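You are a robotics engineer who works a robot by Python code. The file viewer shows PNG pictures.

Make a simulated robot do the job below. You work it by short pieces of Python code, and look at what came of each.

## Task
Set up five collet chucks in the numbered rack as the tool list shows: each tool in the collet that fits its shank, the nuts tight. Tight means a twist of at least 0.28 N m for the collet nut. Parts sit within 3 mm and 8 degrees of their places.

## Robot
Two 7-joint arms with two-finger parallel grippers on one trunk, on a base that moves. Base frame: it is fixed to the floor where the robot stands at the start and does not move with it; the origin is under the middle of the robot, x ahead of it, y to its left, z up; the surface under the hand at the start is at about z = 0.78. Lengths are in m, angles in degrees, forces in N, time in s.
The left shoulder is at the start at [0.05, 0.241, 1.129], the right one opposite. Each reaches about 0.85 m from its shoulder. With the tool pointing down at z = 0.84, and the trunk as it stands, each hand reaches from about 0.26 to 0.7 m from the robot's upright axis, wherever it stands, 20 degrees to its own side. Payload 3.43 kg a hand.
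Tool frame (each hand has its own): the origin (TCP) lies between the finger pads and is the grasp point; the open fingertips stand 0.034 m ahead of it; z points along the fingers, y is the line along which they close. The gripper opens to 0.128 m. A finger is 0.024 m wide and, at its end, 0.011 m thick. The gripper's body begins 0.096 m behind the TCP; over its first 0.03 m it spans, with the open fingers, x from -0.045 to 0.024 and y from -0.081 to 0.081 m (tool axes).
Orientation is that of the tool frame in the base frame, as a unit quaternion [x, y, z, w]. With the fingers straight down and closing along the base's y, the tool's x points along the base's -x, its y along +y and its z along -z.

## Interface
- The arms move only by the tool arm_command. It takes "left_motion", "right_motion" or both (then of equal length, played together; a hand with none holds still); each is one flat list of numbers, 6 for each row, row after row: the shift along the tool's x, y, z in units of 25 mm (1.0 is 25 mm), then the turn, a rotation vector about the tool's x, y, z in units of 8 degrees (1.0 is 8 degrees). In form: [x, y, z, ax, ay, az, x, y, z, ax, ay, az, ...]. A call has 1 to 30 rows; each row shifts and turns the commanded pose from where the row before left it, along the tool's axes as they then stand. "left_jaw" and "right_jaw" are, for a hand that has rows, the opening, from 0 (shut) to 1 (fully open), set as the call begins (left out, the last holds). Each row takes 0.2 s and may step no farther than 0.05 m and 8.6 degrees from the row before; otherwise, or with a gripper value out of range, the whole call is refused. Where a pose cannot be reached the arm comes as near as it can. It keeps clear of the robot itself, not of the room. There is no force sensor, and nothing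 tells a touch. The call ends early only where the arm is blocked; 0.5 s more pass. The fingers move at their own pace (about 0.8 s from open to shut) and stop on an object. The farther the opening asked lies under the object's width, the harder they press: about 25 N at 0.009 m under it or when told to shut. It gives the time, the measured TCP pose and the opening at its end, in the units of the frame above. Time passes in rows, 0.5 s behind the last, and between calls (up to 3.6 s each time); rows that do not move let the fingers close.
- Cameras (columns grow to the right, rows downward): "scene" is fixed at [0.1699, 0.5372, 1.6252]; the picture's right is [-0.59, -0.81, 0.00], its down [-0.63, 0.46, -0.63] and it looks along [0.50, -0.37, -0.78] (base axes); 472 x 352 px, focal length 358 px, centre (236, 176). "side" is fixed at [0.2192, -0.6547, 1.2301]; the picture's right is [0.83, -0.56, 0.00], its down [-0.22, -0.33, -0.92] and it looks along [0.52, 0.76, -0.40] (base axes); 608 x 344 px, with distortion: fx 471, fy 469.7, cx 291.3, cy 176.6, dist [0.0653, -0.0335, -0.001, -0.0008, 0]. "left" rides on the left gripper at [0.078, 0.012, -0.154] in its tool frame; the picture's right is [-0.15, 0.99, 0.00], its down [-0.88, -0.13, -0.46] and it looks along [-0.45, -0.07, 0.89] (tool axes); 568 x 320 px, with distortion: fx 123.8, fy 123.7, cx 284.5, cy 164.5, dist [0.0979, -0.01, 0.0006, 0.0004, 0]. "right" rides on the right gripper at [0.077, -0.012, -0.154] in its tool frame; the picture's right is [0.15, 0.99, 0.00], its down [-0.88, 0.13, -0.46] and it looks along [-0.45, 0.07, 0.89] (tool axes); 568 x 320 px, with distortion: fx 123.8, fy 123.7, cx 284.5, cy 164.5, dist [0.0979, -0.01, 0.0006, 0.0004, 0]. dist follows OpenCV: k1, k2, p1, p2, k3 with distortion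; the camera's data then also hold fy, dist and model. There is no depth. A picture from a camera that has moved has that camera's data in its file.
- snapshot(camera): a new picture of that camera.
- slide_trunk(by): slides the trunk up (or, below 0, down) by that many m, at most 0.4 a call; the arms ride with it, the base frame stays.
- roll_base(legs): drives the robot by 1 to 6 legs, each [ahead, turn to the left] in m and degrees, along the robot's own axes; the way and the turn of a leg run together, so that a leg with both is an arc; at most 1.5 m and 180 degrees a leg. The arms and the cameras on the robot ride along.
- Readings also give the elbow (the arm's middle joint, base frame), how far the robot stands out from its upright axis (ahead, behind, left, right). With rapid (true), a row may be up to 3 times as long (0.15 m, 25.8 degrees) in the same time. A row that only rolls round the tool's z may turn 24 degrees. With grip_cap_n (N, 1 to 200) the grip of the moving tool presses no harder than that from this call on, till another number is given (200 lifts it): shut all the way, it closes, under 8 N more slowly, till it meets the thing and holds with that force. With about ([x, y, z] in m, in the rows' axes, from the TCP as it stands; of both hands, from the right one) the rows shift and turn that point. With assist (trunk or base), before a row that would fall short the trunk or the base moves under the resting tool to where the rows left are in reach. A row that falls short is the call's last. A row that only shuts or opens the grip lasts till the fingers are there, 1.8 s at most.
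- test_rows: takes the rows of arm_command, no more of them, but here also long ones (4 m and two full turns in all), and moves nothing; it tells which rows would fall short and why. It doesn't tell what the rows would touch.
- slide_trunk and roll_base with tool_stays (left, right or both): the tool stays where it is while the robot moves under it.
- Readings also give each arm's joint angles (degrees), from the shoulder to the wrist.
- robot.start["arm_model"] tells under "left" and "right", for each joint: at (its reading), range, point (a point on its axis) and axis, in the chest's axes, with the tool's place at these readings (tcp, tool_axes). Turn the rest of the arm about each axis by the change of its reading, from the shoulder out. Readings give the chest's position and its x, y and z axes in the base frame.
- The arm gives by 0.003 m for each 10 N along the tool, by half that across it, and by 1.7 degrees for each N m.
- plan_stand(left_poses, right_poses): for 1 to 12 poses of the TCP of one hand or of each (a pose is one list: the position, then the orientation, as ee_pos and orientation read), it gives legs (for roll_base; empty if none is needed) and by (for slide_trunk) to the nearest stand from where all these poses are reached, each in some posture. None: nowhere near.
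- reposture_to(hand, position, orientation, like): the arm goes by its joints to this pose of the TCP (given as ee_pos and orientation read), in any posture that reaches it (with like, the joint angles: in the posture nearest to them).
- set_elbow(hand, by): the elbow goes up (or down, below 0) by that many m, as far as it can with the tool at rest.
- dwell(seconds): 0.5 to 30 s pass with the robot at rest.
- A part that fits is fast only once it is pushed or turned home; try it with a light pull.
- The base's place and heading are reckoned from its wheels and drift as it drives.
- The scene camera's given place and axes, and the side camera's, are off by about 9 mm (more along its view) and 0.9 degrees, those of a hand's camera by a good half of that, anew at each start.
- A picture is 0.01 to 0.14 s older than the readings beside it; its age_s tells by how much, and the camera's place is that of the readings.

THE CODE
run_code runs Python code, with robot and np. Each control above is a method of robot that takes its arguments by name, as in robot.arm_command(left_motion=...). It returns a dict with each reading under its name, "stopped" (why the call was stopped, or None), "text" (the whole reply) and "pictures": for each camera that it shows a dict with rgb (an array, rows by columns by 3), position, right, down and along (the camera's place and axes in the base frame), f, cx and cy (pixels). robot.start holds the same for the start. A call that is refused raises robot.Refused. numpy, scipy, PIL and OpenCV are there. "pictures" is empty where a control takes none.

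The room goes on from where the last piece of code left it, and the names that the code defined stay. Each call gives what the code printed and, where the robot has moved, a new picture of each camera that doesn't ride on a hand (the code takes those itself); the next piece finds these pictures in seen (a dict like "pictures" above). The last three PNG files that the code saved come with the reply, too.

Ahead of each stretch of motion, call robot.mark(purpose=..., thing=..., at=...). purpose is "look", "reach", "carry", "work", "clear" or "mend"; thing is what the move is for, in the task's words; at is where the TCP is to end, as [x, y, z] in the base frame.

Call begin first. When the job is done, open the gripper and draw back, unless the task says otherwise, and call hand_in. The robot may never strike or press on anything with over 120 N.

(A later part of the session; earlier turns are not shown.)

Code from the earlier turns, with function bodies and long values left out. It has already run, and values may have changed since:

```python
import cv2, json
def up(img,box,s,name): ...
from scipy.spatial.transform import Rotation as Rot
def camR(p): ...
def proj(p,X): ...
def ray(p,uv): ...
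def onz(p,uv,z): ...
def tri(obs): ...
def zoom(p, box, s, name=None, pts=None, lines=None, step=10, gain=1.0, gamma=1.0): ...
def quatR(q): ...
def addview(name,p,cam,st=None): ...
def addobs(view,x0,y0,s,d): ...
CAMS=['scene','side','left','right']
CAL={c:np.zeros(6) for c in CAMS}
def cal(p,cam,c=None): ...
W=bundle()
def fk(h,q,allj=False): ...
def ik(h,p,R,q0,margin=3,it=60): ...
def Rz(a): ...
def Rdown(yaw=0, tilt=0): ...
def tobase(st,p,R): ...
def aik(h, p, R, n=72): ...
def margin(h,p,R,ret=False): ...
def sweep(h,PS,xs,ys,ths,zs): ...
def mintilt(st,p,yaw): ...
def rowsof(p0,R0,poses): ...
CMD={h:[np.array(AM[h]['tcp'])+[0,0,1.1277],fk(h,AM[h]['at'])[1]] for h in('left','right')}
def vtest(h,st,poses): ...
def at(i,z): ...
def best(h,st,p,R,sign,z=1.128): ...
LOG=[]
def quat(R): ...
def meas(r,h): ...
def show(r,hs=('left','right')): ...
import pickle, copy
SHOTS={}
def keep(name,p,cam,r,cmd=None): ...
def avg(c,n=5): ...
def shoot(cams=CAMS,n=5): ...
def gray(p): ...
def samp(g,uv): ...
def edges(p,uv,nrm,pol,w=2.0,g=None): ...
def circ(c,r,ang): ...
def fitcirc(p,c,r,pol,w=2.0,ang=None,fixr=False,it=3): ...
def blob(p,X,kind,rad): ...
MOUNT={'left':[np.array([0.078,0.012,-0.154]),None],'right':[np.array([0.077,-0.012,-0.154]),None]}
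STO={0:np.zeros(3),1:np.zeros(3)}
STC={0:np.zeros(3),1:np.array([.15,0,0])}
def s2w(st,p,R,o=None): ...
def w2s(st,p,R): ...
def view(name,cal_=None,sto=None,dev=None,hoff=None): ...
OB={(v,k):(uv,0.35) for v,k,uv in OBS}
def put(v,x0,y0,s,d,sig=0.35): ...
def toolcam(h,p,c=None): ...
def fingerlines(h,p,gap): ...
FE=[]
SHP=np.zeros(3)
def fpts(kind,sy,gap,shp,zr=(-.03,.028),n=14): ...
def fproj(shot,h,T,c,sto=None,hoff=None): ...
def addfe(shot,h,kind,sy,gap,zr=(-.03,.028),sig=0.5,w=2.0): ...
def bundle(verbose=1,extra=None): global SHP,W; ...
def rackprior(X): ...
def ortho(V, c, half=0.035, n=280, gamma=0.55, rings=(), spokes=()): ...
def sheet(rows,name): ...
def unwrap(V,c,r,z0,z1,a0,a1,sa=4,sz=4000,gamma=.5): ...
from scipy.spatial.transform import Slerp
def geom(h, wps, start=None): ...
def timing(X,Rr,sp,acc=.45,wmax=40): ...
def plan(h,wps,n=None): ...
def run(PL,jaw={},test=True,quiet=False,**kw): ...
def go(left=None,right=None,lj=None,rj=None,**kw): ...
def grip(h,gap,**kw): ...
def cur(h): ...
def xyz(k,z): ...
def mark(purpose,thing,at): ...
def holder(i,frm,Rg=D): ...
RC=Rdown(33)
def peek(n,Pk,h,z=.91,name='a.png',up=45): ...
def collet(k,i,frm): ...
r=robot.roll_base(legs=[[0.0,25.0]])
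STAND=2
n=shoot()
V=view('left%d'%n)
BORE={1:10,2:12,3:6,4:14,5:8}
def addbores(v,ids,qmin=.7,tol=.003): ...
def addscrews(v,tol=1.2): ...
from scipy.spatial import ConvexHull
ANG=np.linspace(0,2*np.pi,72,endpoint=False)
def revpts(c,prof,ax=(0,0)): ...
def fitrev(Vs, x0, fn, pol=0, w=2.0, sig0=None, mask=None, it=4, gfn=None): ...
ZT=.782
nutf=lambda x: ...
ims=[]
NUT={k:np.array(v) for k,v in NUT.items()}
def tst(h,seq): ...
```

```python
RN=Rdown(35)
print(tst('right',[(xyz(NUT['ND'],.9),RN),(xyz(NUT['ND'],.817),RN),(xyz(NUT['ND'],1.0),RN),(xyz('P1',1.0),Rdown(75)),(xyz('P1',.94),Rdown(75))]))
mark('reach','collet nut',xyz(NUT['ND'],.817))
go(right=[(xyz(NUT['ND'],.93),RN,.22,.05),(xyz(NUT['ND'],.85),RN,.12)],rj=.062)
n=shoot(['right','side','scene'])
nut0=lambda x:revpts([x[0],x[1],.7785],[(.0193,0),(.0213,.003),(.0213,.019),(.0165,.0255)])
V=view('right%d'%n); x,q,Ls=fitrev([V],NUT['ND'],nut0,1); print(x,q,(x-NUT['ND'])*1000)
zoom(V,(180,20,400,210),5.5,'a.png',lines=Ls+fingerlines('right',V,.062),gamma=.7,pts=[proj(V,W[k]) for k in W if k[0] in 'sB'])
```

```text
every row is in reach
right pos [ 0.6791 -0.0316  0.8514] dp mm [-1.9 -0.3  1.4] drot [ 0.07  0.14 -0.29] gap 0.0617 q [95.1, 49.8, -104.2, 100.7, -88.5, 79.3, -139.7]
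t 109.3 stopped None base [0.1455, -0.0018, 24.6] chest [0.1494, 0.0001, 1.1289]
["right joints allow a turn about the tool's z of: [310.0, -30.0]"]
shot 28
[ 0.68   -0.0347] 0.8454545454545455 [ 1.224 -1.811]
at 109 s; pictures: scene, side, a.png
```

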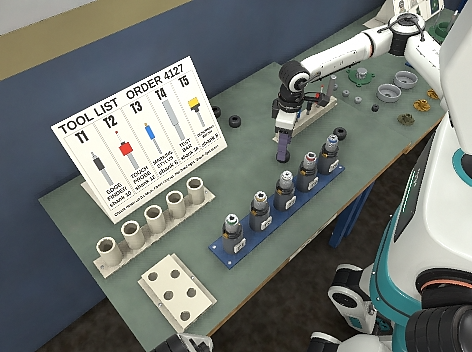

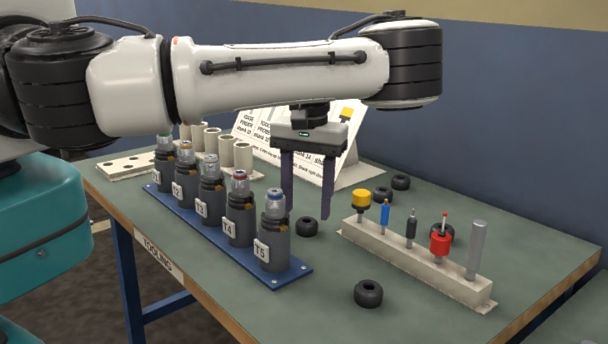

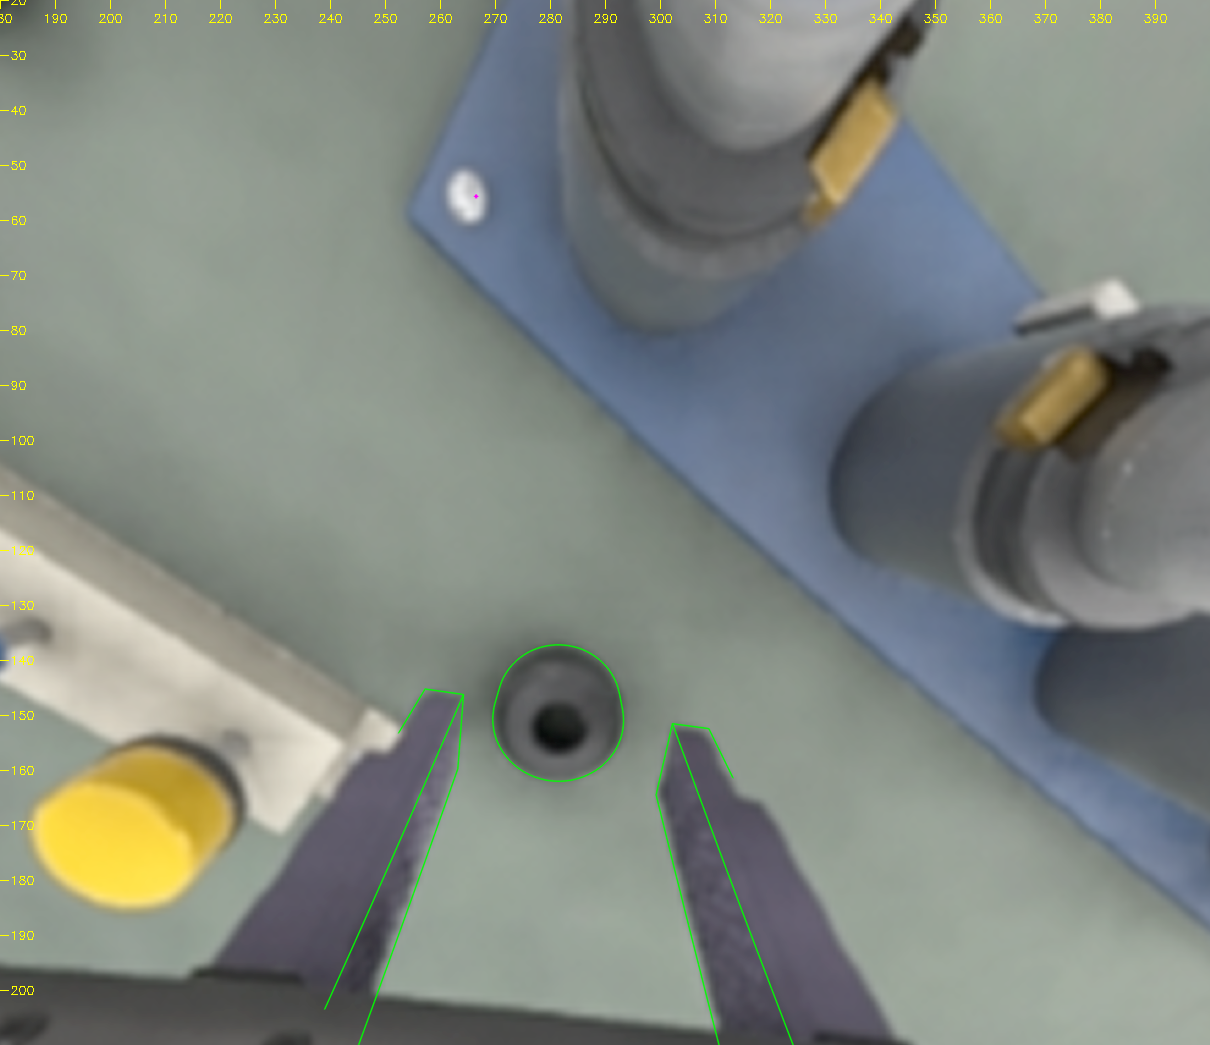

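```python
for h in('left','right'):
    print(h)
    for nme,s in SHOTS.items():
        if s['cam']!=h: continue
        p,R=s['cmd'][h]; pm,Rm=meas(s['r'],h); Rc=camR(s['p'])@MOUNT[h][1].T; pc=s['p']['position']-Rc@MOUNT[h][0]
        pf,Rf=fk(h,s['r'][h+'_joint angles']); ax=np.array(s['r']['chest axes']).T; st=s['stand']
        Q=Rz(25 if st==2 else 0); pf=Q@pf+[STC[st][0],0,s['r']['chest position'][2]]; Rf=Q@Rf
        f=lambda a,B:'%s %s'%(np.round((a-p)*1000,1),np.round(np.degrees(Rot.from_matrix(B@R.T).as_rotvec()),2))
        print(nme,st,np.round(p,2),'| tcp',f(pm,Rm),'| cam',f(pc,Rc),'| fk',f(pf,Rf))
```

```text
left
left0 0 [0.32 0.3  1.07] | tcp [-0.1 -0.7  0.7] [-0.    0.02  0.06] | cam [1.6 0.4 0.1] [0.14 0.09 0.16] | fk [ 0.  -0.2  0.1] [-0.06  0.   -0.03]
left1 0 [0.55 0.27 1.02] | tcp [0.5 0.  0.2] [ 0.    0.   -0.16] | cam [ 1.9 -1.5  0.1] [-0.14 -0.05 -0.07] | fk [-0.5 -0.1 -1. ] [-0.08 -0.02 -0.11]
left2 1 [0.7  0.27 1.02] | tcp [-0.4 -1.  -0.2] [-0.22 -0.13 -0.16] | cam [ 1.8 -1.8  0.3] [ 0.01 -0.05 -0.09] | fk [-0.1 -0.3 -0.1] [-0.07 -0.13 -0.15]
left3 1 [0.71 0.27 0.92] | tcp [ 1.2 -1.3  0.9] [-0.23 -0.01 -0.01] | cam [ 3.2 -2.2  0.5] [-0.08  0.1   0.03] | fk [-0.3 -0.5  0.4] [-0.11  0.09  0.12]
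left4 1 [ 0.57 -0.1   1.  ] | tcp [-0.4 -0.8  0.7] [-0.23 -0.01 -0.01] | cam [ 1.3 -1.4 -1. ] [-0.    0.    0.05] | fk [-1.6  0.3 -0.7] [-0.1   0.04  0.05]
left5 1 [ 0.57 -0.1   0.92] | tcp [ 0.5 -1.6  2.2] [-0.23 -0.01 -0.01] | cam [ 0.9 -1.   2. ] [-0.08 -0.02  0.14] | fk [-0.6 -0.3  1.8] [-0.1   0.    0.13]
left6 1 [0.7  0.34 0.92] | tcp [ 0.9 -2.3  0. ] [-0.23 -0.01 -0.01] | cam [ 2.  -1.9 -1.3] [0.11 0.09 0.03] | fk [-1.  -1.  -1.1] [-0.15  0.09  0.08]
left7 1 [ 0.56 -0.01  0.92] | tcp [-0.3 -0.7  2.7] [-0.23 -0.01 -0.01] | cam [ 0.8 -1.9  1.1] [-0.06  0.06 -0.04] | fk [-1.2 -0.3  2.4] [-0.11 -0.08  0.01]
left8 1 [0.7  0.41 0.92] | tcp [ 1.2 -1.7 -1.2] [-0.23 -0.01 -0.01] | cam [ 3.  -1.8 -1.5] [-0.07  0.03  0.07] | fk [-0.1 -0.8 -1.4] [-0.1   0.06  0.12]
left9 1 [0.55 0.09 0.92] | tcp [ 0.1 -0.3  1.9] [-0.23 -0.01 -0.01] | cam [ 1.7 -1.6 -0.3] [-0.03 -0.    0.04] | fk [-0.2  0.3  1.6] [-0.08 -0.04  0.15]
left10 1 [0.69 0.47 0.92] | tcp [ 2.5 -1.6  0.2] [-0.11 -0.02 -0.21] | cam [ 4.5 -2.9 -0.8] [-0.    0.19 -0.23] | fk [ 0.7 -0.4  1.2] [-0.15  0.05 -0.16]
left11 1 [0.54 0.18 0.92] | tcp [ 1.1 -0.3  1.8] [-0.02  0.11 -0.43] | cam [ 3.2 -1.   1.4] [-0.12  0.06 -0.33] | fk [ 0.4 -0.1  3.2] [-0.19  0.02 -0.27]
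left12 1 [0.68 0.54 0.92] | tcp [ 2.   0.4 -0.8] [-0.25  0.04 -0.11] | cam [ 3.6 -0.7 -2. ] [-0.25  0.14 -0.01] | fk [-0.2  1.3 -0.5] [-0.22  0.1   0.15]
left13 1 [0.53 0.28 0.92] | tcp [ 1.6 -1.1  2.9] [-0.11 -0.03 -0.11] | cam [ 1.9 -1.5  1.6] [-0.15  0.16 -0.1 ] | fk [0.1 0.1 1.4] [-0.    0.08  0.02]
left14 1 [0.49 0.43 0.84] | tcp [ 2.1 -0.2 -0.1] [-0.11 -0.03 -0.07] | cam [ 4.6 -1.2 -0.5] [-0.09  0.19 -0.01] | fk [ 1.  -0.1 -0.2] [-0.04  0.07 -0.05]
left15 1 [0.53 0.28 0.97] | tcp [ 1.4 -0.4 -0.5] [-0.11 -0.03 -0.07] | cam [ 2.7 -1.7 -2.1] [-0.08  0.18  0.07] | fk [ 0.  -0.8  0. ] [-0.02  0.02 -0.05]
left16 1 [0.53 0.28 0.95] | tcp [ 1.2  0.3 -0.2] [-0.11 -0.03 -0.07] | cam [ 2.5 -1.2 -0.2] [-0.11  0.24  0.02] | fk [-0.1 -0.2  0.9] [-0.1   0.07  0.08]
left17 1 [0.53 0.28 0.95] | tcp [ 1.1  0.2 -0.3] [-0.11 -0.03 -0.07] | cam [ 2.5 -1.3 -0.3] [-0.1   0.25  0.02] | fk [-0.1 -0.2  0.9] [-0.1   0.07  0.08]
left18 1 [0.55 0.44 0.84] | tcp [ 0.7 -1.7 -1.1] [-0.14  0.08 -0.18] | cam [ 2.8 -1.3 -1.8] [-0.1   0.12 -0.19] | fk [ 0.1 -0.9 -0.8] [-0.1   0.06 -0.13]
left19 1 [0.54 0.18 0.95] | tcp [ 1.  -1.   0.6] [ 0.    0.   -0.18] | cam [ 1.2 -2.6 -0.5] [ 0.02  0.11 -0.08] | fk [-0.2 -0.6  1. ] [-0.07 -0.05 -0.06]
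left20 1 [0.45 0.47 0.84] | tcp [ 2.3 -0.9 -0.5] [ 0.    0.   -0.18] | cam [ 3.9 -0.5 -0.9] [-0.03  0.09 -0.06] | fk [ 0.3 -0.3  0.3] [-0.05 -0.07  0.  ]
left21 1 [0.55 0.09 0.95] | tcp [-1.1 -1.6 -0.2] [ 0.    0.   -0.18] | cam [ 1.3 -3.1 -1. ] [ 0.02  0.02 -0.09] | fk [-0.8 -0.3  1.1] [ 0.01 -0.07 -0.04]
left22 1 [0.51 0.48 0.84] | tcp [ 1.4  0.2 -0.3] [ 0.    0.   -0.18] | cam [ 2.8  0.1 -1.3] [-0.04  0.05  0.03] | fk [-0.2  1.  -0. ] [0.04 0.05 0.06]
left23 1 [ 0.56 -0.01  0.95] | tcp [-0.9 -0.4  0.1] [ 0.14 -0.08 -0.18] | cam [ 0.4 -1.6  0.8] [-0.02  0.09 -0.06] | fk [-1.5 -0.3 -0.2] [ 0.   -0.03  0.03]
left24 1 [0.58 0.49 0.84] | tcp [ 1.5 -1.2 -0.3] [ 0.14 -0.08 -0.18] | cam [ 2.1 -2.2 -1.5] [-0.04  0.01 -0.05] | fk [-0.6 -0.5 -0.1] [ 0.06 -0.01 -0.1 ]
left25 1 [ 0.57 -0.1   0.95] | tcp [-0.8 -1.2 -1.2] [ 0.03 -0.11 -0.18] | cam [ 1.  -2.5 -1.7] [ 0.02 -0.1  -0.12] | fk [-1.8 -0.5  0.5] [ 0.05 -0.15 -0.12]
left27 2 [0.26 0.55 1.  ] | tcp [ 3.8 -2.4 -2.7] [-0.21 -0.09 -0.25] | cam [ 4.6 -1.  -2.5] [-0.13 -0.19 -0.18] | fk [ 0.1 -1.3 -1.9] [-0.23 -0.15  0.03]
right
right0 0 [ 0.5  -0.07  1.08] | tcp [1.  0.7 0.3] [-0.02  0.1  -0.17] | cam [-2.4 -0.4  1.1] [-0.03  0.02  0.01] | fk [-0.3  0.7  0.3] [ 0.07 -0.04  0.1 ]
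right1 0 [ 0.5  -0.07  1.08] | tcp [0.9 0.8 0.4] [-0.02  0.1  -0.06] | cam [-2.4 -0.3  1.3] [-0.02  0.    0.02] | fk [-0.1  0.7  0.1] [ 0.04 -0.05  0.13]
right2 1 [ 0.65 -0.07  1.08] | tcp [-0.3 -0.7  1.5] [-0.02  0.1  -0.29] | cam [-1.3  1.1  1.8] [ 0.05 -0.03 -0.02] | fk [-0.3  0.4  0.6] [-0.04 -0.    0.13]
right3 1 [ 0.68 -0.33  1.1 ] | tcp [-0.2 -0.2  2. ] [0.24 0.08 0.19] | cam [-0.9  0.3  1.3] [0.27 0.06 0.18] | fk [-0.8  0.1  1.8] [0.18 0.09 0.25]
right4 1 [ 0.68 -0.33  1.1 ] | tcp [ 0.1 -0.   2. ] [0.13 0.1  0.19] | cam [-0.5  0.6  1.3] [0.19 0.04 0.19] | fk [-0.9  0.9  0.4] [0.15 0.12 0.34]
right5 1 [ 0.68 -0.33  1.1 ] | tcp [-0.2  0.2  2.3] [0.13 0.1  0.19] | cam [-1.5 -0.1  2.8] [0.14 0.1  0.15] | fk [-0.9  0.9  0.6] [0.15 0.12 0.34]
right7 1 [ 0.68 -0.33  1.1 ] | tcp [-0.5  0.2  2.4] [0.13 0.1  0.19] | cam [-1.8 -0.1  3. ] [0.14 0.09 0.16] | fk [-0.5  1.1  1.6] [0.19 0.03 0.24]
right9 1 [ 0.68 -0.33  1.1 ] | tcp [-0.2  0.1  2.1] [0.13 0.1  0.19] | cam [-1.4 -0.1  2.7] [0.13 0.12 0.15] | fk [-0.9  0.9  1.3] [0.15 0.12 0.24]
right11 1 [ 0.68 -0.33  1.1 ] | tcp [-0.4  0.1  2.4] [0.13 0.1  0.19] | cam [-1.7 -0.2  3. ] [0.14 0.09 0.15] | fk [-0.6  0.4  2.3] [0.23 0.03 0.15]
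right13 1 [ 0.68 -0.33  1.1 ] | tcp [-0.3  0.1  2.2] [0.13 0.1  0.19] | cam [-1.6 -0.1  2.8] [0.14 0.1  0.15] | fk [-0.8  0.7  1. ] [0.2  0.04 0.24]
right14 1 [ 0.68 -0.33  1.1 ] | tcp [-0.3  0.1  2.2] [0.13 0.1  0.19] | cam [-1.6 -0.1  2.8] [0.14 0.1  0.15] | fk [-0.7  1.2  1.8] [0.2  0.06 0.33]
right15 1 [ 0.68 -0.33  1.1 ] | tcp [-0.2  0.2  2.2] [0.13 0.1  0.19] | cam [-1.5 -0.1  2.8] [0.13 0.11 0.16] | fk [-0.7  1.2  1.8] [0.2  0.06 0.33]
right16 1 [ 0.68 -0.33  1.1 ] | tcp [-0.3  0.1  2.3] [0.24 0.08 0.19] | cam [-1.5 -0.1  2.9] [0.15 0.1  0.15] | fk [-0.5  0.7  2. ] [0.12 0.06 0.25]
right17 1 [ 0.68 -0.33  1.1 ] | tcp [-0.3  0.1  2.1] [0.13 0.1  0.19] | cam [-1.5 -0.1  2.7] [0.14 0.11 0.16] | fk [-0.7  1.   1.9] [0.08 0.07 0.34]
right19 1 [ 0.68 -0.33  1.1 ] | tcp [-0.3 -0.   2.1] [0.13 0.1  0.19] | cam [-1.5 -0.1  2.7] [0.14 0.11 0.15] | fk [-0.7  0.8  1.3] [0.13 0.09 0.24]
right21 1 [ 0.68 -0.33  1.1 ] | tcp [-0.3 -0.   2.1] [0.13 0.1  0.19] | cam [-1.5 -0.2  2.7] [0.14 0.11 0.15] | fk [-0.8  0.7  1.9] [0.2  0.04 0.24]
right23 1 [ 0.68 -0.33  1.1 ] | tcp [-0.3 -0.   2.1] [0.13 0.1  0.19] | cam [-1.5 -0.1  2.7] [0.14 0.11 0.15] | fk [-0.6  0.6  0.9] [0.18 0.01 0.25]
right25 1 [ 0.68 -0.33  1.1 ] | tcp [-0.3 -0.   2. ] [0.13 0.1  0.19] | cam [-1.5 -0.2  2.6] [0.14 0.12 0.15] | fk [-0.9  0.7  2.8] [0.2  0.14 0.24]
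right26 1 [ 0.68 -0.33  1.1 ] | tcp [-0.3 -0.   2.2] [0.24 0.08 0.19] | cam [-1.6 -0.2  2.8] [0.15 0.1  0.14] | fk [-0.9  0.9  0.2] [0.15 0.12 0.34]
right27 2 [ 0.77 -0.07  1.1 ] | tcp [-1.3 -3.   1. ] [ 0.1   0.12 -0.01] | cam [-2.6 -2.5  1.7] [ 0.18  0.06 -0.02] | fk [-0.6  0.3  1.9] [0.15 0.07 0.15]
right28 2 [ 0.68 -0.03  0.85] | tcp [-1.9 -0.3  1.4] [ 0.07  0.14 -0.29] | cam [-2.8 -1.4  3.9] [ 0.02  0.11 -0.38] | fk [-1.5  1.5  1.7] [ 0.    0.15 -0.05]
at 109 s; pictures: none, as the robot has not moved
```

```python
ANC=np.array([.6,.1,.92])
rv=lambda v:cv2.Rodrigues(np.asarray(v,float))[0]
PR={('cal',c):CAL[c].copy() for c in CAMS}; PR['shp']=SHP.copy()
for h in MOUNT:
    for st in STO: PR[('E',h,st)]=np.zeros(6)
for st in (1,2): PR[('O',st)]=np.zeros(3)
def E2w(e,p,R): Q=rv(e[3:]); return Q@(p-ANC)+ANC+e[:3],Q@R
def c2w(h,p,R,st=None): return E2w(PR[('E',h,STAND if st is None else st)],p,R)
def w2c(h,p,R): e=PR[('E',h,STAND)]; Q=rv(e[3:]); return Q.T@(np.array(p,float)-ANC-e[:3])+ANC,Q.T@R
def cur(h): return c2w(h,*CMD[h])
def handpose(name,h,e=None,d=None):
    s=SHOTS[name]; p,R=E2w(PR[('E',h,s['stand'])] if e is None else e,*s['cmd'][h])
    num=''.join(c for c in name if c.isdigit())
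    d=PR.get(('D',h+num),np.zeros(6)) if d is None else d
    return p+d[:3],rv(d[3:])@R
def camfrom(p,pos,R,c):
    q=dict(p); q['position']=pos+R@c[:3]; q['right'],q['down'],q['along']=(R@rv(c[3:])).T; return q
def view(name,c=None,e=None,d=None):
    s=SHOTS[name]; h=s['cam']; p=s['p']; c=PR[('cal',h)] if c is None else c; gray(p)
    if h not in MOUNT: return camfrom(p,p['position'],camR(p),c)
    tp,tR=handpose(name,h,e,d); return camfrom(p,tp+tR@MOUNT[h][0],tR@MOUNT[h][1],c)
def toolcam(h,p,c=None): gray(p); return camfrom(p,MOUNT[h][0],MOUNT[h][1],PR[('cal',h)] if c is None else c)
def fproj(shot,h,T,c,e=None,d=None):
    s=SHOTS[shot]
    if s['cam']==h: return proj(toolcam(h,s['p'],c),T)
    tp,tR=handpose(shot,h,e,d); return proj(view(shot,c),tp+T@tR.T)
def addfe(shot,h,kind,sy,gap,zr=(-.03,.028),sig=0.8,w=2.0):
    s=SHOTS[shot]; uv=fproj(shot,h,fpts(kind,sy,gap,PR['shp'],zr),PR[('cal',s['cam'])]); tg=np.gradient(uv,axis=0); n=np.c_[tg[:,1],-tg[:,0]]; n/=np.linalg.norm(n,axis=1)[:,None]
    e,m=edges(s['p'],uv,n,0,w); ok=(m>8)&(np.abs(e-np.median(e[m>8]))<0.5)
    print(shot,kind,sy,ok.sum(),np.round(e[ok].mean(),2),np.round(e[ok].std(),2))
    if ok.sum()>5: FE.append((shot,h,kind,sy,gap,zr,ok,uv+e[:,None]*n,n,sig))
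num=lambda v:int(''.join(c for c in v if c.isdigit()))
def bundle(verbose=1,last=8):
    cnt={}
    for v,k in OB: cnt.setdefault(k,[]).append(v)
    names=sorted(k for k in cnt if len(cnt[k])>1)
    for k in names: PR[('X',k)]=W[k].copy() if k in W else tri([(view(v),OB[(v,k)][0]) for v in cnt[k]])[0]
    vs=sorted({v for v,k in OB if k in names},key=num); B=[]
    def prior(key,s): s=np.array(s); B.append(([key],lambda a,s=s:a/s,None))
    for c in CAMS: prior(('cal',c),(1 if c not in MOUNT else .6)*np.array([.005,.005,.008,.009,.009,.009]))
    prior('shp',[.0004,.0005,.0005])
    prior(('E','left',0),[.0006]*3+[.001]*3); prior(('E','right',0),[.001,.001,.002,.003,.003,.003])
    for st in sorted({k[2] for k in PR if k[0]=='E'}-{0}):
        prior(('O',st),[.01,.01,.02])
        for h in MOUNT: B.append(([('E',h,st),('E',h,st-1)],lambda a,b:(a-b)/np.array([.005,.005,.001,.002,.002,.015]),None))
    RES={}
    for v in vs:
        s=SHOTS[v]; h=s['cam']; ks=[k for vv,k in OB if vv==v and k in names]; uv=np.array([OB[(v,k)][0] for k in ks]); sg=np.array([OB[(v,k)][1] for k in ks])
        keys=[('cal',h)]
        if h in MOUNT:
            keys+=[('E',h,s['stand']),('D',v)]; PR.setdefault(('D',v),np.zeros(6)); prior(('D',v),s.get('sig',1)*np.array([.0005]*3+[.0014]*3))
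            def rd(e,d,o=np.zeros(3),v=v,h=h,s=s):
                p,R=handpose(v,h,e,d); p,R=E2w(np.r_[o[0],o[1],0,0,0,o[2]],p,R); pm,Rm=meas(s['r'],h)
                return np.r_[(p-pm)/.0009,cv2.Rodrigues(R@Rm.T)[0].ravel()/.0025]
            B.append((keys[1:]+([('O',s['stand'])] if s['stand'] else []),rd,None))
        nk=len(keys)
        B.append((keys+[('X',k) for k in ks],lambda *a,v=v,nk=nk,uv=uv,sg=sg:((proj(view(v,*a[:nk]),np.array(a[nk:]))-uv)/sg[:,None]).ravel(),(v,ks,sg,nk,uv)))
    for shot,h,kind,sy,gap,zr,ok,uvm,nn,sg in FE:
        s=SHOTS[shot]; keys=['shp',('cal',s['cam'])]
        if s['cam']!=h:
            keys+=[('E',h,s['stand'])]
            if ('D',h+str(num(shot))) in PR: keys+=[('D',h+str(num(shot)))]
        B.append((keys,lambda shp,*a,z=(shot,h,kind,sy,gap,zr,ok,uvm,nn,sg):((fproj(z[0],z[1],fpts(z[2],z[3],z[4],shp,z[5]),*a)-z[7])*z[8]).sum(1)[z[6]]/z[9],('F',sg)))
    pk=[k for k in names if k[0] in 'PKbHNCs']
    B.append(([('X',k) for k in pk],lambda *a:rackprior(dict(zip(pk,a))),None))
    keys=list({k:1 for b in B for k in b[0]}); off=dict(zip(keys,np.cumsum([0]+[len(PR[k]) for k in keys]))); N=sum(len(PR[k]) for k in keys)
    for it in range(6):
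        Hh=np.eye(N)*100;g=np.zeros(N);FR=[]
        for ks,f,tag in B:
            a=[PR[k] for k in ks]; e0=f(*a); cols=[]; nk=tag[3] if tag and tag[0]!='F' else len(ks)
            for i in range(nk):
                for j in range(len(a[i])):
                    b=list(a); b[i]=a[i].copy(); b[i][j]+=1e-6; cols.append((f(*b)-e0)/1e-6)
            J=np.stack(cols,1)
            if nk<len(ks):
                m=len(ks)-nk; JX=np.zeros((m,2,m,3))
                for j in range(3): JX[np.arange(m),:,np.arange(m),j]=((f(*a[:nk],*[x+1e-6*np.eye(3)[j] for x in a[nk:]])-e0)/1e-6).reshape(m,2)
                J=np.hstack([J,JX.reshape(2*m,3*m)]); rr=e0.reshape(-1,2); w=np.repeat(1/(1+(np.linalg.norm(rr,axis=1)/2)**2),2); RES[tag[0]]=(tag[1],rr*tag[2][:,None],tag[2])
            elif tag: w=np.full(len(e0),1/(1+(e0.mean()*tag[1]/.4)**2)); FR.append(e0.mean()*tag[1])
            else: w=np.ones(len(e0))
            I=np.concatenate([off[k]+np.arange(len(PR[k])) for k in ks]); Hh[np.ix_(I,I)]+=J.T@(J*w[:,None]); g[I]+=J.T@(w*e0)
        dx=-np.linalg.solve(Hh,g)
        for k in keys: PR[k]=PR[k]+dx[off[k]:off[k]+len(PR[k])]
        if np.abs(dx).max()<1e-5: break
    for k in names: W[k]=PR[('X',k)].copy()
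    sd_=np.sqrt(np.diag(np.linalg.inv(Hh))); f6=lambda c:'%s %s'%(np.round(c[:3]*1000,1),np.round(np.degrees(c[3:]),2))
    if verbose:
        for k in keys:
            if k[0]=='cal' or (k[0]=='E' and k[1]=='right'): print(k,f6(PR[k]),'+-',f6(sd_[off[k]:off[k]+6]))
        print('shape',PR['shp']*1000,'finger rms',np.sqrt(np.mean(np.square(FR))).round(2))
        for v in vs[-last:]:
            ks,rr,sg=RES[v]; print(v,len(ks),'rms %.2f'%np.sqrt((rr**2).mean()),f6(PR[('D',v)]) if ('D',v) in PR else '',[(k,np.round(x,1).tolist()) for k,x,s_ in zip(ks,rr,sg) if np.linalg.norm(x)>3*s_])
def geom(h,wps,start=None):
    p0,R0=CMD[h] if start is None else start
    Pp=[np.array(p0,float)];Rs=[R0];V=[None];Cr=[0]
    for w in wps:
        p,R=w2c(h,w[0],w[1]); Pp.append(p);Rs.append(R);V.append(w[2] if len(w)>2 else .2);Cr.append(w[3] if len(w)>3 else .03)
    n=len(Pp); sl=Slerp(np.arange(n),Rot.from_matrix(Rs)); Pp=np.array(Pp)
    Ls=np.linalg.norm(np.diff(Pp,axis=0),axis=1)+1e-9; u=np.linspace(0,n-1,200*(n-1)+1)
    lin=lambda u:np.stack([np.interp(u,np.arange(n),Pp[:,k]) for k in range(3)],-1)
    X=lin(u); sp=np.array([V[min(int(x)+1,n-1)] for x in u])
    for i in range(1,n-1):
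        a=min(Cr[i]/Ls[i-1],.5);b=min(Cr[i]/Ls[i],.5)
        if Cr[i]<=0: continue
        m=(u>=i-a)&(u<=i+b); t=np.where(u[m]<i,.5*(u[m]-i+a)/a,.5+.5*(u[m]-i)/b)[:,None]
        X[m]=(1-t)**2*lin(i-a)+2*t*(1-t)*Pp[i]+t**2*lin(i+b)
    return X,sl(u),sp
def tst(h,seq): return robot.test_rows(**{h+'_motion':rowsof(*CMD[h],[w2c(h,*s[:2]) for s in seq])})['text']
put('right28',180,20,5.5,dict(sFR=(467,196),brush=(112,845)))
def addnut(v,k):
    V=view(v); x,q,Ls=fitrev([V],W[k][:2],nut0,1)
    print(v,k,np.round((x-W[k][:2])*1000,1),round(q,2),end=' | ')
    if q>.75: OB[(v,k)]=(proj(V,np.r_[x,.804]),.2)
bundle(0)
for k,vs in dict(ND=['side27','scene27','right27','right26','right28','left25','left1','right0','right2'],NE=['side27','scene27','right27','right26','right2'],NC=['scene27','right26','right2'],NB=['side27','scene27','right27','right26','right2'],NA=['side27','right27','right26','right2']).items():
    for v in vs: addnut(v,k)
print()
for sy in(-1,1):
    for k in('far','tip','tipn'): addfe('right28','right',k,sy,.062,sig=0.8 if k=='far' else 1.3)
bundle(1)
V=view('right28'); x,q,Ls=fitrev([V],NUT['ND'],nut0,1); print(x,W['ND'],cur('right')[0],handpose('right28','right')[0])
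```

```text
side27 ND [0.3 0.2] 0.97 | scene27 ND [ 0.4 -0.3] 0.94 | right27 ND [-0.2 -0.3] 0.98 | right26 ND [0.4 0.1] 0.96 | right28 ND [0.6 0. ] 0.98 | left25 ND [ 0.4 -0.5] 0.97 | left1 ND [ 0.1 -0.1] 0.84 | right0 ND [ 1.7 -0.8] 0.82 | right2 ND [ 1.  -0.8] 0.98 | side27 NE [1.1 0.2] 0.93 | scene27 NE [ 1.  -2.1] 0.79 | right27 NE [ 0.1 -0.8] 0.88 | right26 NE [ 0.1 -0.7] 0.9 | right2 NE [ 0.9 -1.6] 0.96 | scene27 NC [ 1.4 -0.9] 0.96 | right26 NC [ 1.8 -0.9] 0.89 | right2 NC [ 2.  -1.2] 1.0 | side27 NB [ 0.8 -0.2] 0.66 | scene27 NB [1.2 0. ] 1.0 | right27 NB [ 1.6 -0.3] 0.94 | right26 NB [ 2.  -0.7] 0.91 | right2 NB [ 2.6 -1. ] 0.96 | side27 NA [1.2 0.2] 0.97 | right27 NA [2.2 0.2] 0.73 | right26 NA [2.9 0.4] 0.63 | right2 NA [ 3.9 -0.3] 0.84 | 
right28 far -1 14 0.03 0.16
right28 tip -1 9 -0.08 0.17
right28 tipn -1 14 0.25 0.21
right28 far 1 14 0.03 0.08
right28 tip 1 14 0.18 0.08
right28 tipn 1 14 -0.4 0.07
('cal', 'scene') [ 1.7 -1.8 -1.3] [-0.06  0.41  0.93] +- [1.7 1.6 1.1] [0.09 0.1  0.08]
('cal', 'side') [ 4.5  1.3 -3.5] [-0.01 -0.28 -0.75] +- [1.3 1.  1.1] [0.06 0.08 0.06]
('cal', 'left') [-0.7 -1.   1.6] [0.07 0.31 0.12] +- [0.2 0.4 0.7] [0.07 0.04 0.04]
('cal', 'right') [ 3.2 -1.7 -2.4] [-0.03  0.26  0.04] +- [0.3 0.4 0.7] [0.08 0.07 0.07]
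('E', 'right', 0) [ 0.5 -0.   0.9] [ 0.04  0.06 -0.03] +- [0.6 0.6 0.6] [0.08 0.08 0.1 ]
('E', 'right', 1) [-0.   0.5  1.4] [ 0.03  0.06 -0.01] +- [0.8 0.7 0.6] [0.07 0.08 0.1 ]
('E', 'right', 2) [-1.8 -0.6  2.1] [ 0.06  0.11 -0.13] +- [0.7 0.7 0.6] [0.08 0.08 0.12]
shape [-0.2706  0.6548 -0.003 ] finger rms 0.13
left23 6 rms 0.12 [-0.2  0.   0.1] [ 0.07 -0.01 -0.02] []
left25 6 rms 0.13 [-0.3 -0.2 -1. ] [-0.01 -0.04 -0.01] []
right26 8 rms 0.09 [-0.2  0.3  0.5] [0.1  0.01 0.11] []
left27 3 rms 0.10 [ 0.  -0.  -0.2] [-0.  0. -0.] []
side27 9 rms 0.14  []
right27 16 rms 0.20 [ 0.2 -0.3  0.2] [-0.    0.    0.04] []
scene27 11 rms 0.11  []
right28 3 rms 0.11 [-0.2  0.3  0. ] [-0.    0.01 -0.03] []
[ 0.6798 -0.033 ] [ 0.6796 -0.0331  0.8043] [ 0.6788 -0.032   0.8518] [ 0.6786 -0.0317  0.8518]
at 109 s; pictures: none, as the robot has not moved
```

```python
def nutinhand(n,zb=.038,R=None):
    V=toolcam('right',SHOTS['right%d'%n]['p'])
    f=lambda x:revpts([0,0,0],[(.0193,0),(.0213,.003),(.0213,.019),(.0165,.0255)])*[1,1,-1]+[x[0],x[1],zb]
    x,q,Ls=fitrev([V],[0,0],f,1,mask=lambda V,u,nn,X:np.abs(X[:,1])<.018); return x,q,Ls
go(right=[(xyz('ND',.817),RN,.08)])
n=shoot(['right']); print('in hand',nutinhand(n)[:2])
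mark('carry','collet nut',xyz('P1',.945))
r=grip('right',0,quiet=True); print(r['right_finger_gap'])
R75=Rdown(75)
go(right=[(xyz('ND',.99),Rdown(45),.18,.05),(xyz('B1',.985),R75,.22,.015),(xyz('B1',.963),R75,.08)])
n=shoot(['right','side','scene']); x,q,Ls=nutinhand(n); print('in hand',x,q)
peek(n,'B1','right',name='a.png')
V=view('right%d'%n); zoom(V,(200,40,420,220),5.5,'b.png',lines=Ls,gamma=.7,pts=[proj(V,W[k]) for k in W if k[0] in 'sB'])
```

```text
right pos [ 0.6798 -0.0354  0.8158] dp mm [-2.1 -3.   0.6] drot [ 0.14  0.26 -0.33] gap 0.0617 q [92.7, 49.1, -107.2, 99.7, -90.7, 74.8, -139.8]
t 110.5 stopped None base [0.1455, -0.0018, 24.6] chest [0.1495, 0.0008, 1.1269]
["right joints allow a turn about the tool's z of: [310.0, -30.0]"]
shot 29
in hand (array([-0.0013,  0.0007]), 0.9459459459459459)
0.0419
right pos [0.5281 0.2764 0.9636] dp mm [-1.7 -2.6  3.1] drot [ 0.08  0.27 -0.25] gap 0.0419 q [102.2, -6.5, -93.7, 66.1, -76.8, 90.4, -158.1]
t 115.2 stopped None base [0.1455, -0.0018, 24.6] chest [0.1511, 0.0007, 1.1304]
["right joints allow a turn about the tool's z of: [310.0, -10.0]"]
shot 30
in hand [-0.0011 -0.0001] 0.6621621621621622
at 115 s; pictures: scene, side, a.png, b.png
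```

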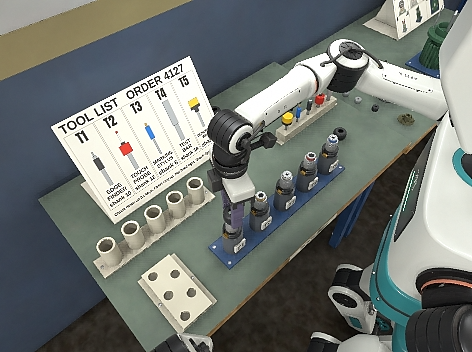

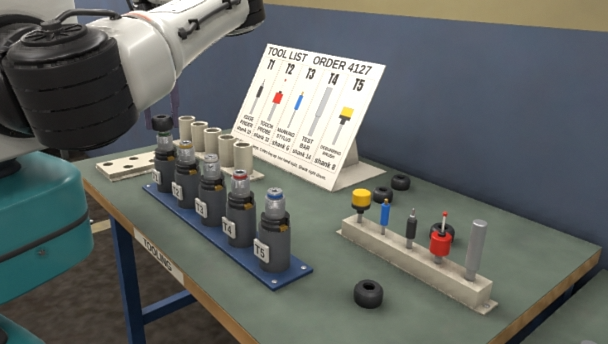

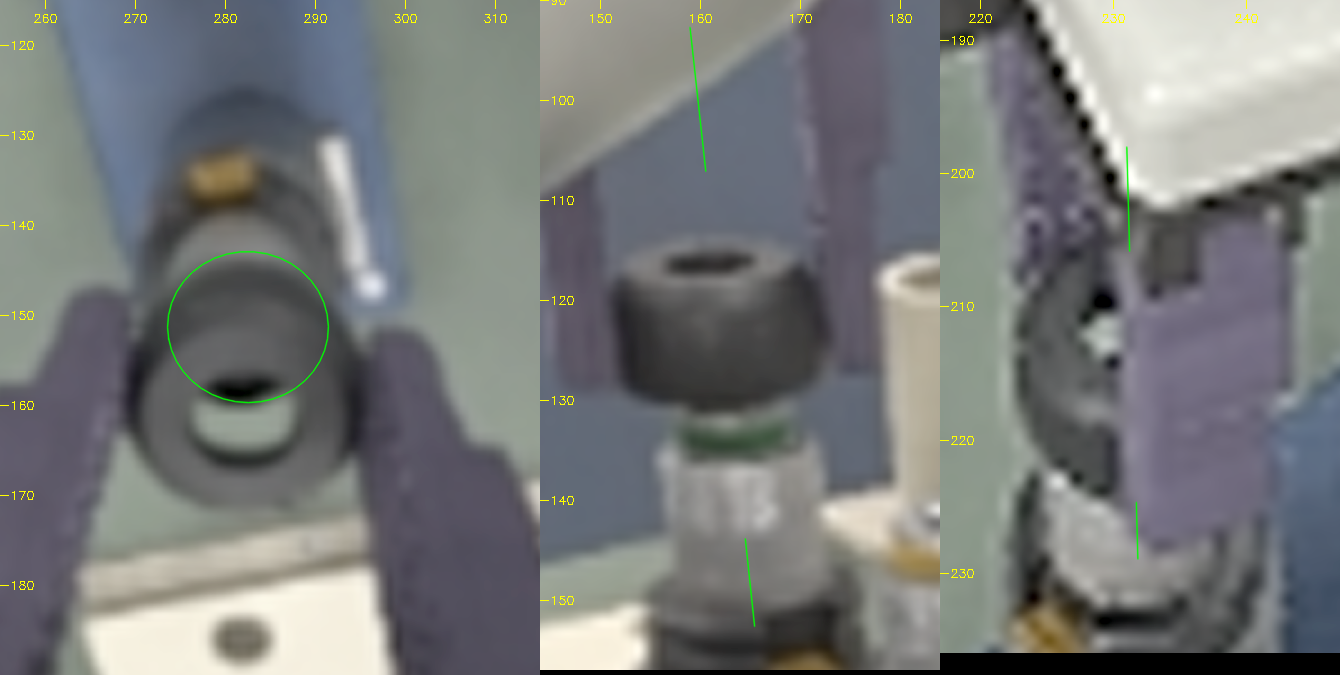

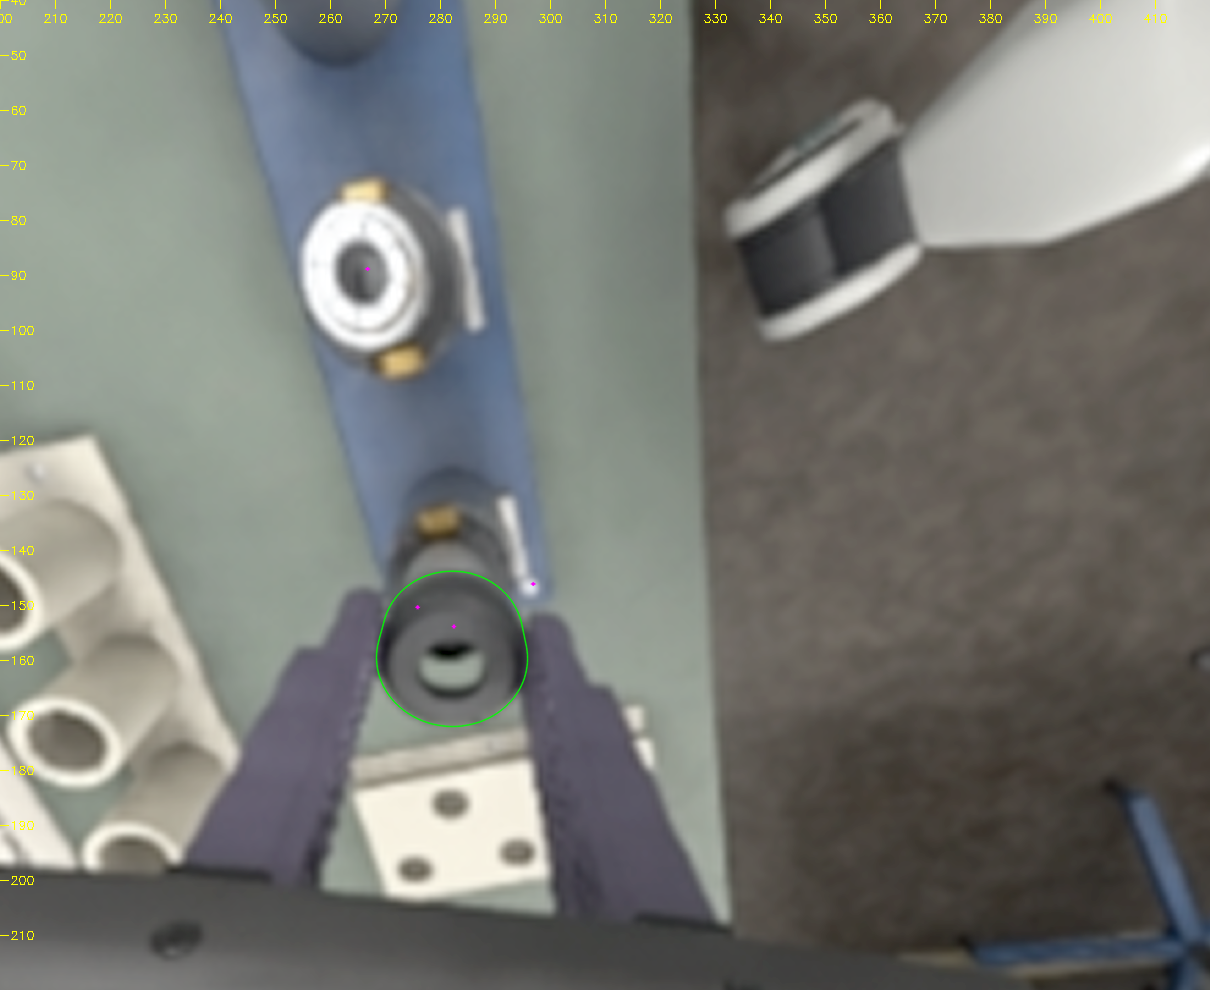

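```python
addbores('right30',[2,3]); addscrews('right30',1.5); addnut('right29','ND')
bundle(1,3)
def nutworld(n,c0,cams=('side','scene'),free=(1,1,1)):
    f=lambda x:revpts(x,[(.0193,0),(.0213,.003),(.0213,.019),(.0165,.0255)])
    Vs=[view(c+str(n)) for c in cams]
    return fitrev(Vs,c0,f,1,sig0=[.003 if k else 1e-5 for k in free])+(Vs,)
p,R=handpose('right30','right'); c=p+R@[-.0012,0,.038]; print('nut by hand',c,(c-W['B1'])*1000,(c-W['P1'])*1000)
x,q,Ls,Vs=nutworld(30,c,('side',)); print(x,q,(x-c)*1000, 'lateral',(x-W['B1'])@Vs[0]['right']*1000,(c-W['B1'])@Vs[0]['right']*1000)
sheet([[zoom(V,(L[:,0].mean()-19,L[:,1].mean()-19,L[:,0].mean()+19,L[:,1].mean()+29),14,lines=[L],step=0,gamma=.6) for V,L in zip(Vs,Ls)]],'a.png')
```

```text
right30: B2 [1.6 0.8] d13.1 q1.00 | 
right30: sNL 
right29 ND [0.9 1.3] 0.64 | ('cal', 'scene') [ 1.5 -1.8 -1.2] [-0.05  0.42  0.95] +- [1.7 1.6 1.1] [0.09 0.1  0.07]
('cal', 'side') [ 4.1  1.4 -3.5] [-0.01 -0.26 -0.75] +- [1.2 1.  1.1] [0.06 0.08 0.06]
('cal', 'left') [-0.7 -1.   1.7] [0.06 0.3  0.12] +- [0.2 0.4 0.7] [0.07 0.04 0.04]
('cal', 'right') [ 3.3 -1.8 -2.3] [-0.06  0.23  0.08] +- [0.3 0.4 0.7] [0.08 0.07 0.06]
('E', 'right', 0) [ 0.4 -0.   0.8] [ 0.04  0.07 -0.01] +- [0.6 0.6 0.6] [0.08 0.08 0.1 ]
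('E', 'right', 1) [-0.3  0.4  1.5] [0.04 0.09 0.01] +- [0.7 0.7 0.5] [0.07 0.07 0.1 ]
('E', 'right', 2) [-2.4 -1.   2.4] [ 0.08  0.16 -0.04] +- [0.6 0.6 0.5] [0.07 0.07 0.1 ]
shape [-0.2761  0.6223 -0.0078] finger rms 0.13
scene27 11 rms 0.11  []
right28 3 rms 0.10 [ 0.1  0.5 -0. ] [-0.01 -0.   -0.03] []
right30 2 rms 0.18 [-0.5 -0.2  0.1] [ 0.01  0.05 -0.03] []
nut by hand [0.5275 0.2789 0.9255] [-1.2189  0.4397  4.9676] [-0.7877  0.7206 64.8889]
[0.5284 0.2785 0.9245] 0.5238095238095238 [ 0.9263 -0.4307 -0.934 ] lateral -0.20686821689535678 -1.206579652838285
at 115 s; pictures: a.png
```

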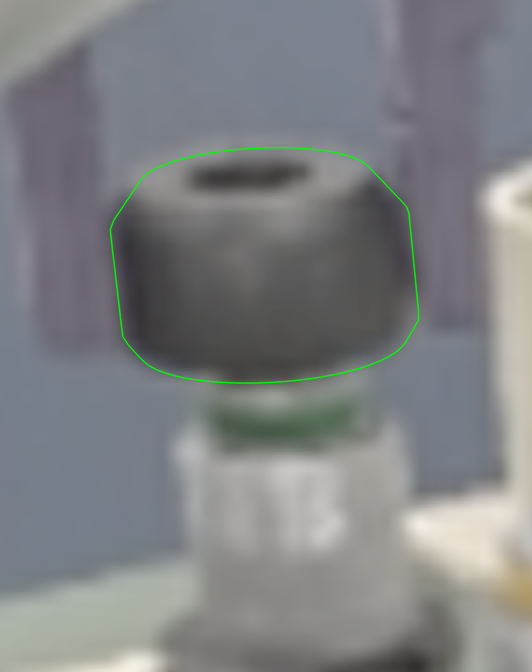

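```python
AX={i:(W['P%d'%i][:2]+W['B%d'%i][:2])/2 for i in range(1,6)}
off=np.array([-.001,0,0])
def tcpfor(i,z,R,off): return xyz(AX[i],z)-R@off
def dev(h='right'):
    p,R=meas(LOG[-1],h); p,R=p,R; o=PR[('O',STAND)]; pe,Re=E2w(np.r_[o[0],o[1],0,0,0,o[2]],*cur(h))
    print('   dev mm',np.round((p-pe)*1000,1),'deg',np.round(np.degrees(Rot.from_matrix(R@Re.T).as_rotvec()),2),'z',round(p[2],4),'gap',LOG[-1][h+'_finger_gap'],'q7',LOG[-1][h+'_joint angles'][6]); return p-pe,np.degrees(Rot.from_matrix(R@Re.T).as_rotvec())
mark('carry','collet nut',xyz('P1',.943))
go(right=[(tcpfor(1,.955,R75,off),R75,.04,0),(tcpfor(1,.9425,R75,off),R75,.02)],quiet=True); dev()
n=shoot(['right','side','scene']); peek(n,'B1','right',name='a.png')
p,R=cur('right'); x,q,Ls,Vs=nutworld(n,p+R@[-.001,0,.038],('side',),(0,0,1)); print(x,q)
```

```text
dev mm [ 1.5 -0.6  0.9] deg [ 0.    0.   -0.01] z 0.9434 gap 0.0419 q7 -158.0
shot 31
[0.5285 0.2784 0.9058] 0.5616438356164384
at 116 s; pictures: scene, side, a.png
```

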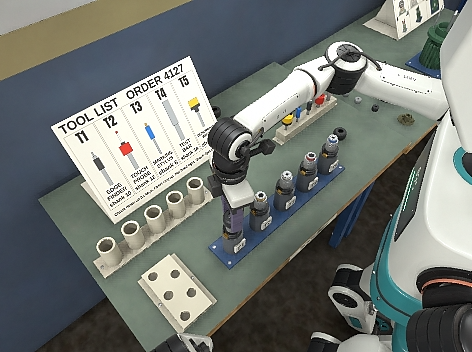

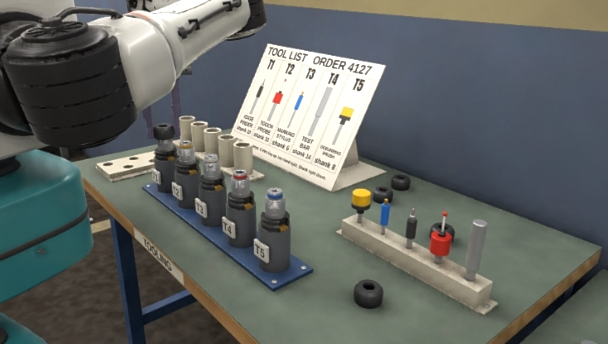

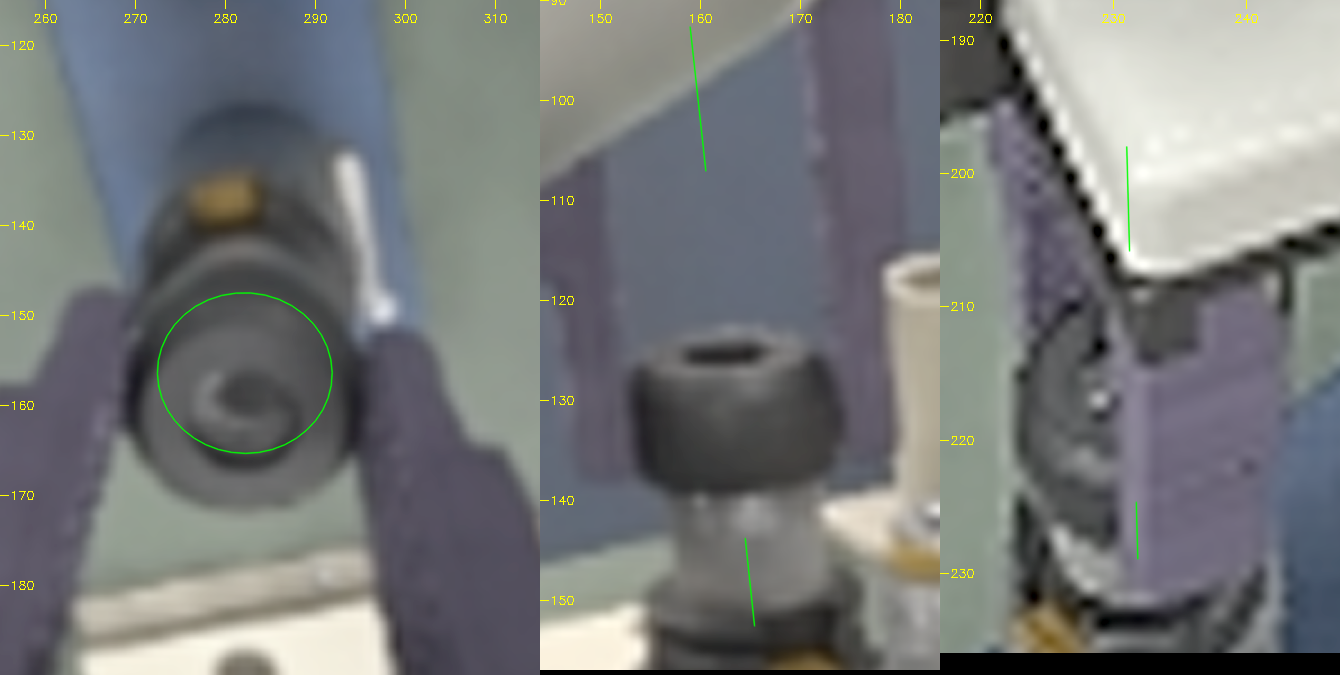

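```python
def nutz(n,i,z0=.93,cam='side'):
    V=view(cam+str(n)); c,r_,q=fitcirc(V,xyz(AX[i],z0),.009,1,w=2.5,fixr=False); u=proj(V,c); d=ray(V,u)
    t=((AX[i]-V['position'][:2])@d[:2])/(d[:2]@d[:2]); X=V['position']+t*d
    return round(X[2],4),'lat',round(float((X[:2]-AX[i])@V['right'][:2]*1000),1),'d',round(r_*2000,1),'q',round(q,2)
print(nutz(30,1,.95),nutz(31,1))
go(right=[(tcpfor(1,.940,R75,off),R75,.02)],quiet=True); dev()
n=shoot(['right','side','scene']); print(nutz(n,1))
```

```text
(np.float64(0.9506), 'lat', -1.0, 'd', np.float64(17.9), 'q', 1.0) (np.float64(0.9308), 'lat', 0.4, 'd', np.float64(17.3), 'q', 0.98)
   dev mm [ 1.5 -0.6  3.4] deg [ 0.02  0.16 -0.01] z 0.9434 gap 0.0419 q7 -158.0
shot 32
(np.float64(0.9309), 'lat', 0.4, 'd', np.float64(17.5), 'q', 0.95)
at 117 s; pictures: scene, side
```

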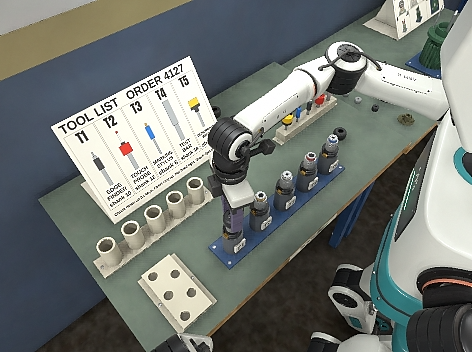

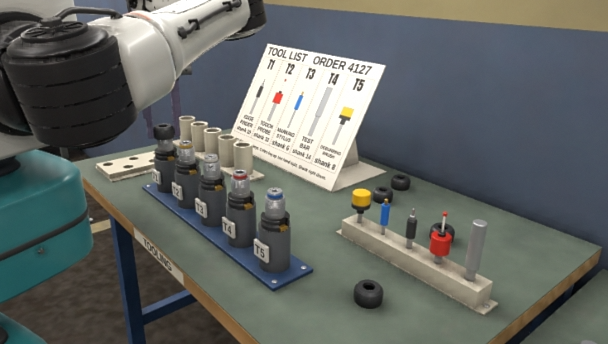

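```python
def roll(h,deg,step=20,about=None,jaw=None,ease=True,**kw):
    # deg>0: clockwise seen from above (about the tool's +z)
    n=int(np.ceil(abs(deg)/step+(1 if ease and abs(deg)>2*step else 0))); w=np.ones(n)
    if ease and n>3: w[0]=w[-1]=.5
    st=deg*w/w.sum(); rows=[]
    for a in st: rows+=[0,0,0,0,0,float(a/8)]
    args={h+'_motion':rows}
    if about is not None: args['about']=[float(x) for x in about]
    if jaw is not None: args[h+'_jaw']=jaw/.128
    r=robot.arm_command(**args,**kw); LOG.append(r)
    p,R=CMD[h]; R2=R@Rz(deg); a=np.zeros(3) if about is None else np.array(about)
    CMD[h]=[p+R@a-R2@a,R2]; r['cmd']=copy.deepcopy(CMD)
    ex=[l for l in r['text'].split('\n') if not any(l.startswith(k) for k in('time_s','left_','right_','trunk travel','robot x','stands out','chest '))]
    print('roll',deg,'t',r['time_s'],r['stopped'],ex)
    if r['stopped']: raise RuntimeError(r['stopped'])
    return r
mark('work','collet nut',xyz('P1',.942))
roll('right',90,15,about=off); dev(); n=shoot(['right','side','scene']); print(nutz(n,1))
```

```text
roll 90 t 118.6 None ["right joints allow a turn about the tool's z of: [230.0, -100.0]"]
   dev mm [ 1.8 -1.3  3. ] deg [ 0.1  -0.13  0.28] z 0.943 gap 0.0419 q7 -69.1
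shot 33
(np.float64(0.9296), 'lat', -2.6, 'd', np.float64(22.8), 'q', 0.5)
at 119 s; pictures: scene, side
```

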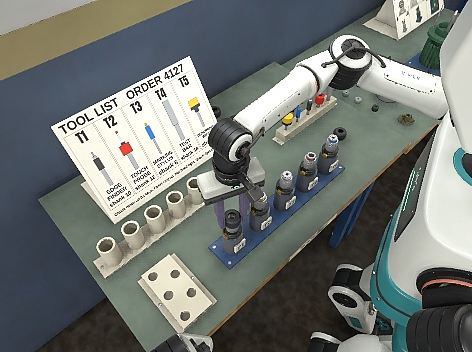

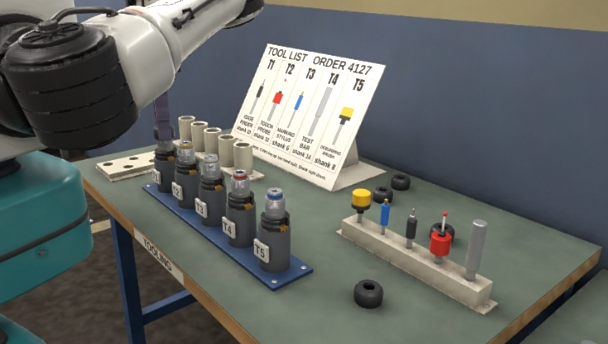

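```python
roll('right',90,15,about=off); dev(); n=shoot(['right','side','scene']); print(nutz(n,1))
peek(n,'B1','right',name='a.png')
V=view('right%d'%n); zoom(V,(140,40,420,220),5,'b.png',gamma=.7,pts=[proj(V,W[k]) for k in W if k[0] in 'sB'])
```

```text
roll 90 t 120.4 None ["right joints allow a turn about the tool's z of: [140.0, -190.0]"]
   dev mm [-0.  -1.2  2.3] deg [-0.18 -0.14 -0.01] z 0.9423 gap 0.0419 q7 18.7
shot 34
(np.float64(0.9304), 'lat', 0.1, 'd', np.float64(18.0), 'q', 0.83)
at 120 s; pictures: scene, side, a.png, b.png
```

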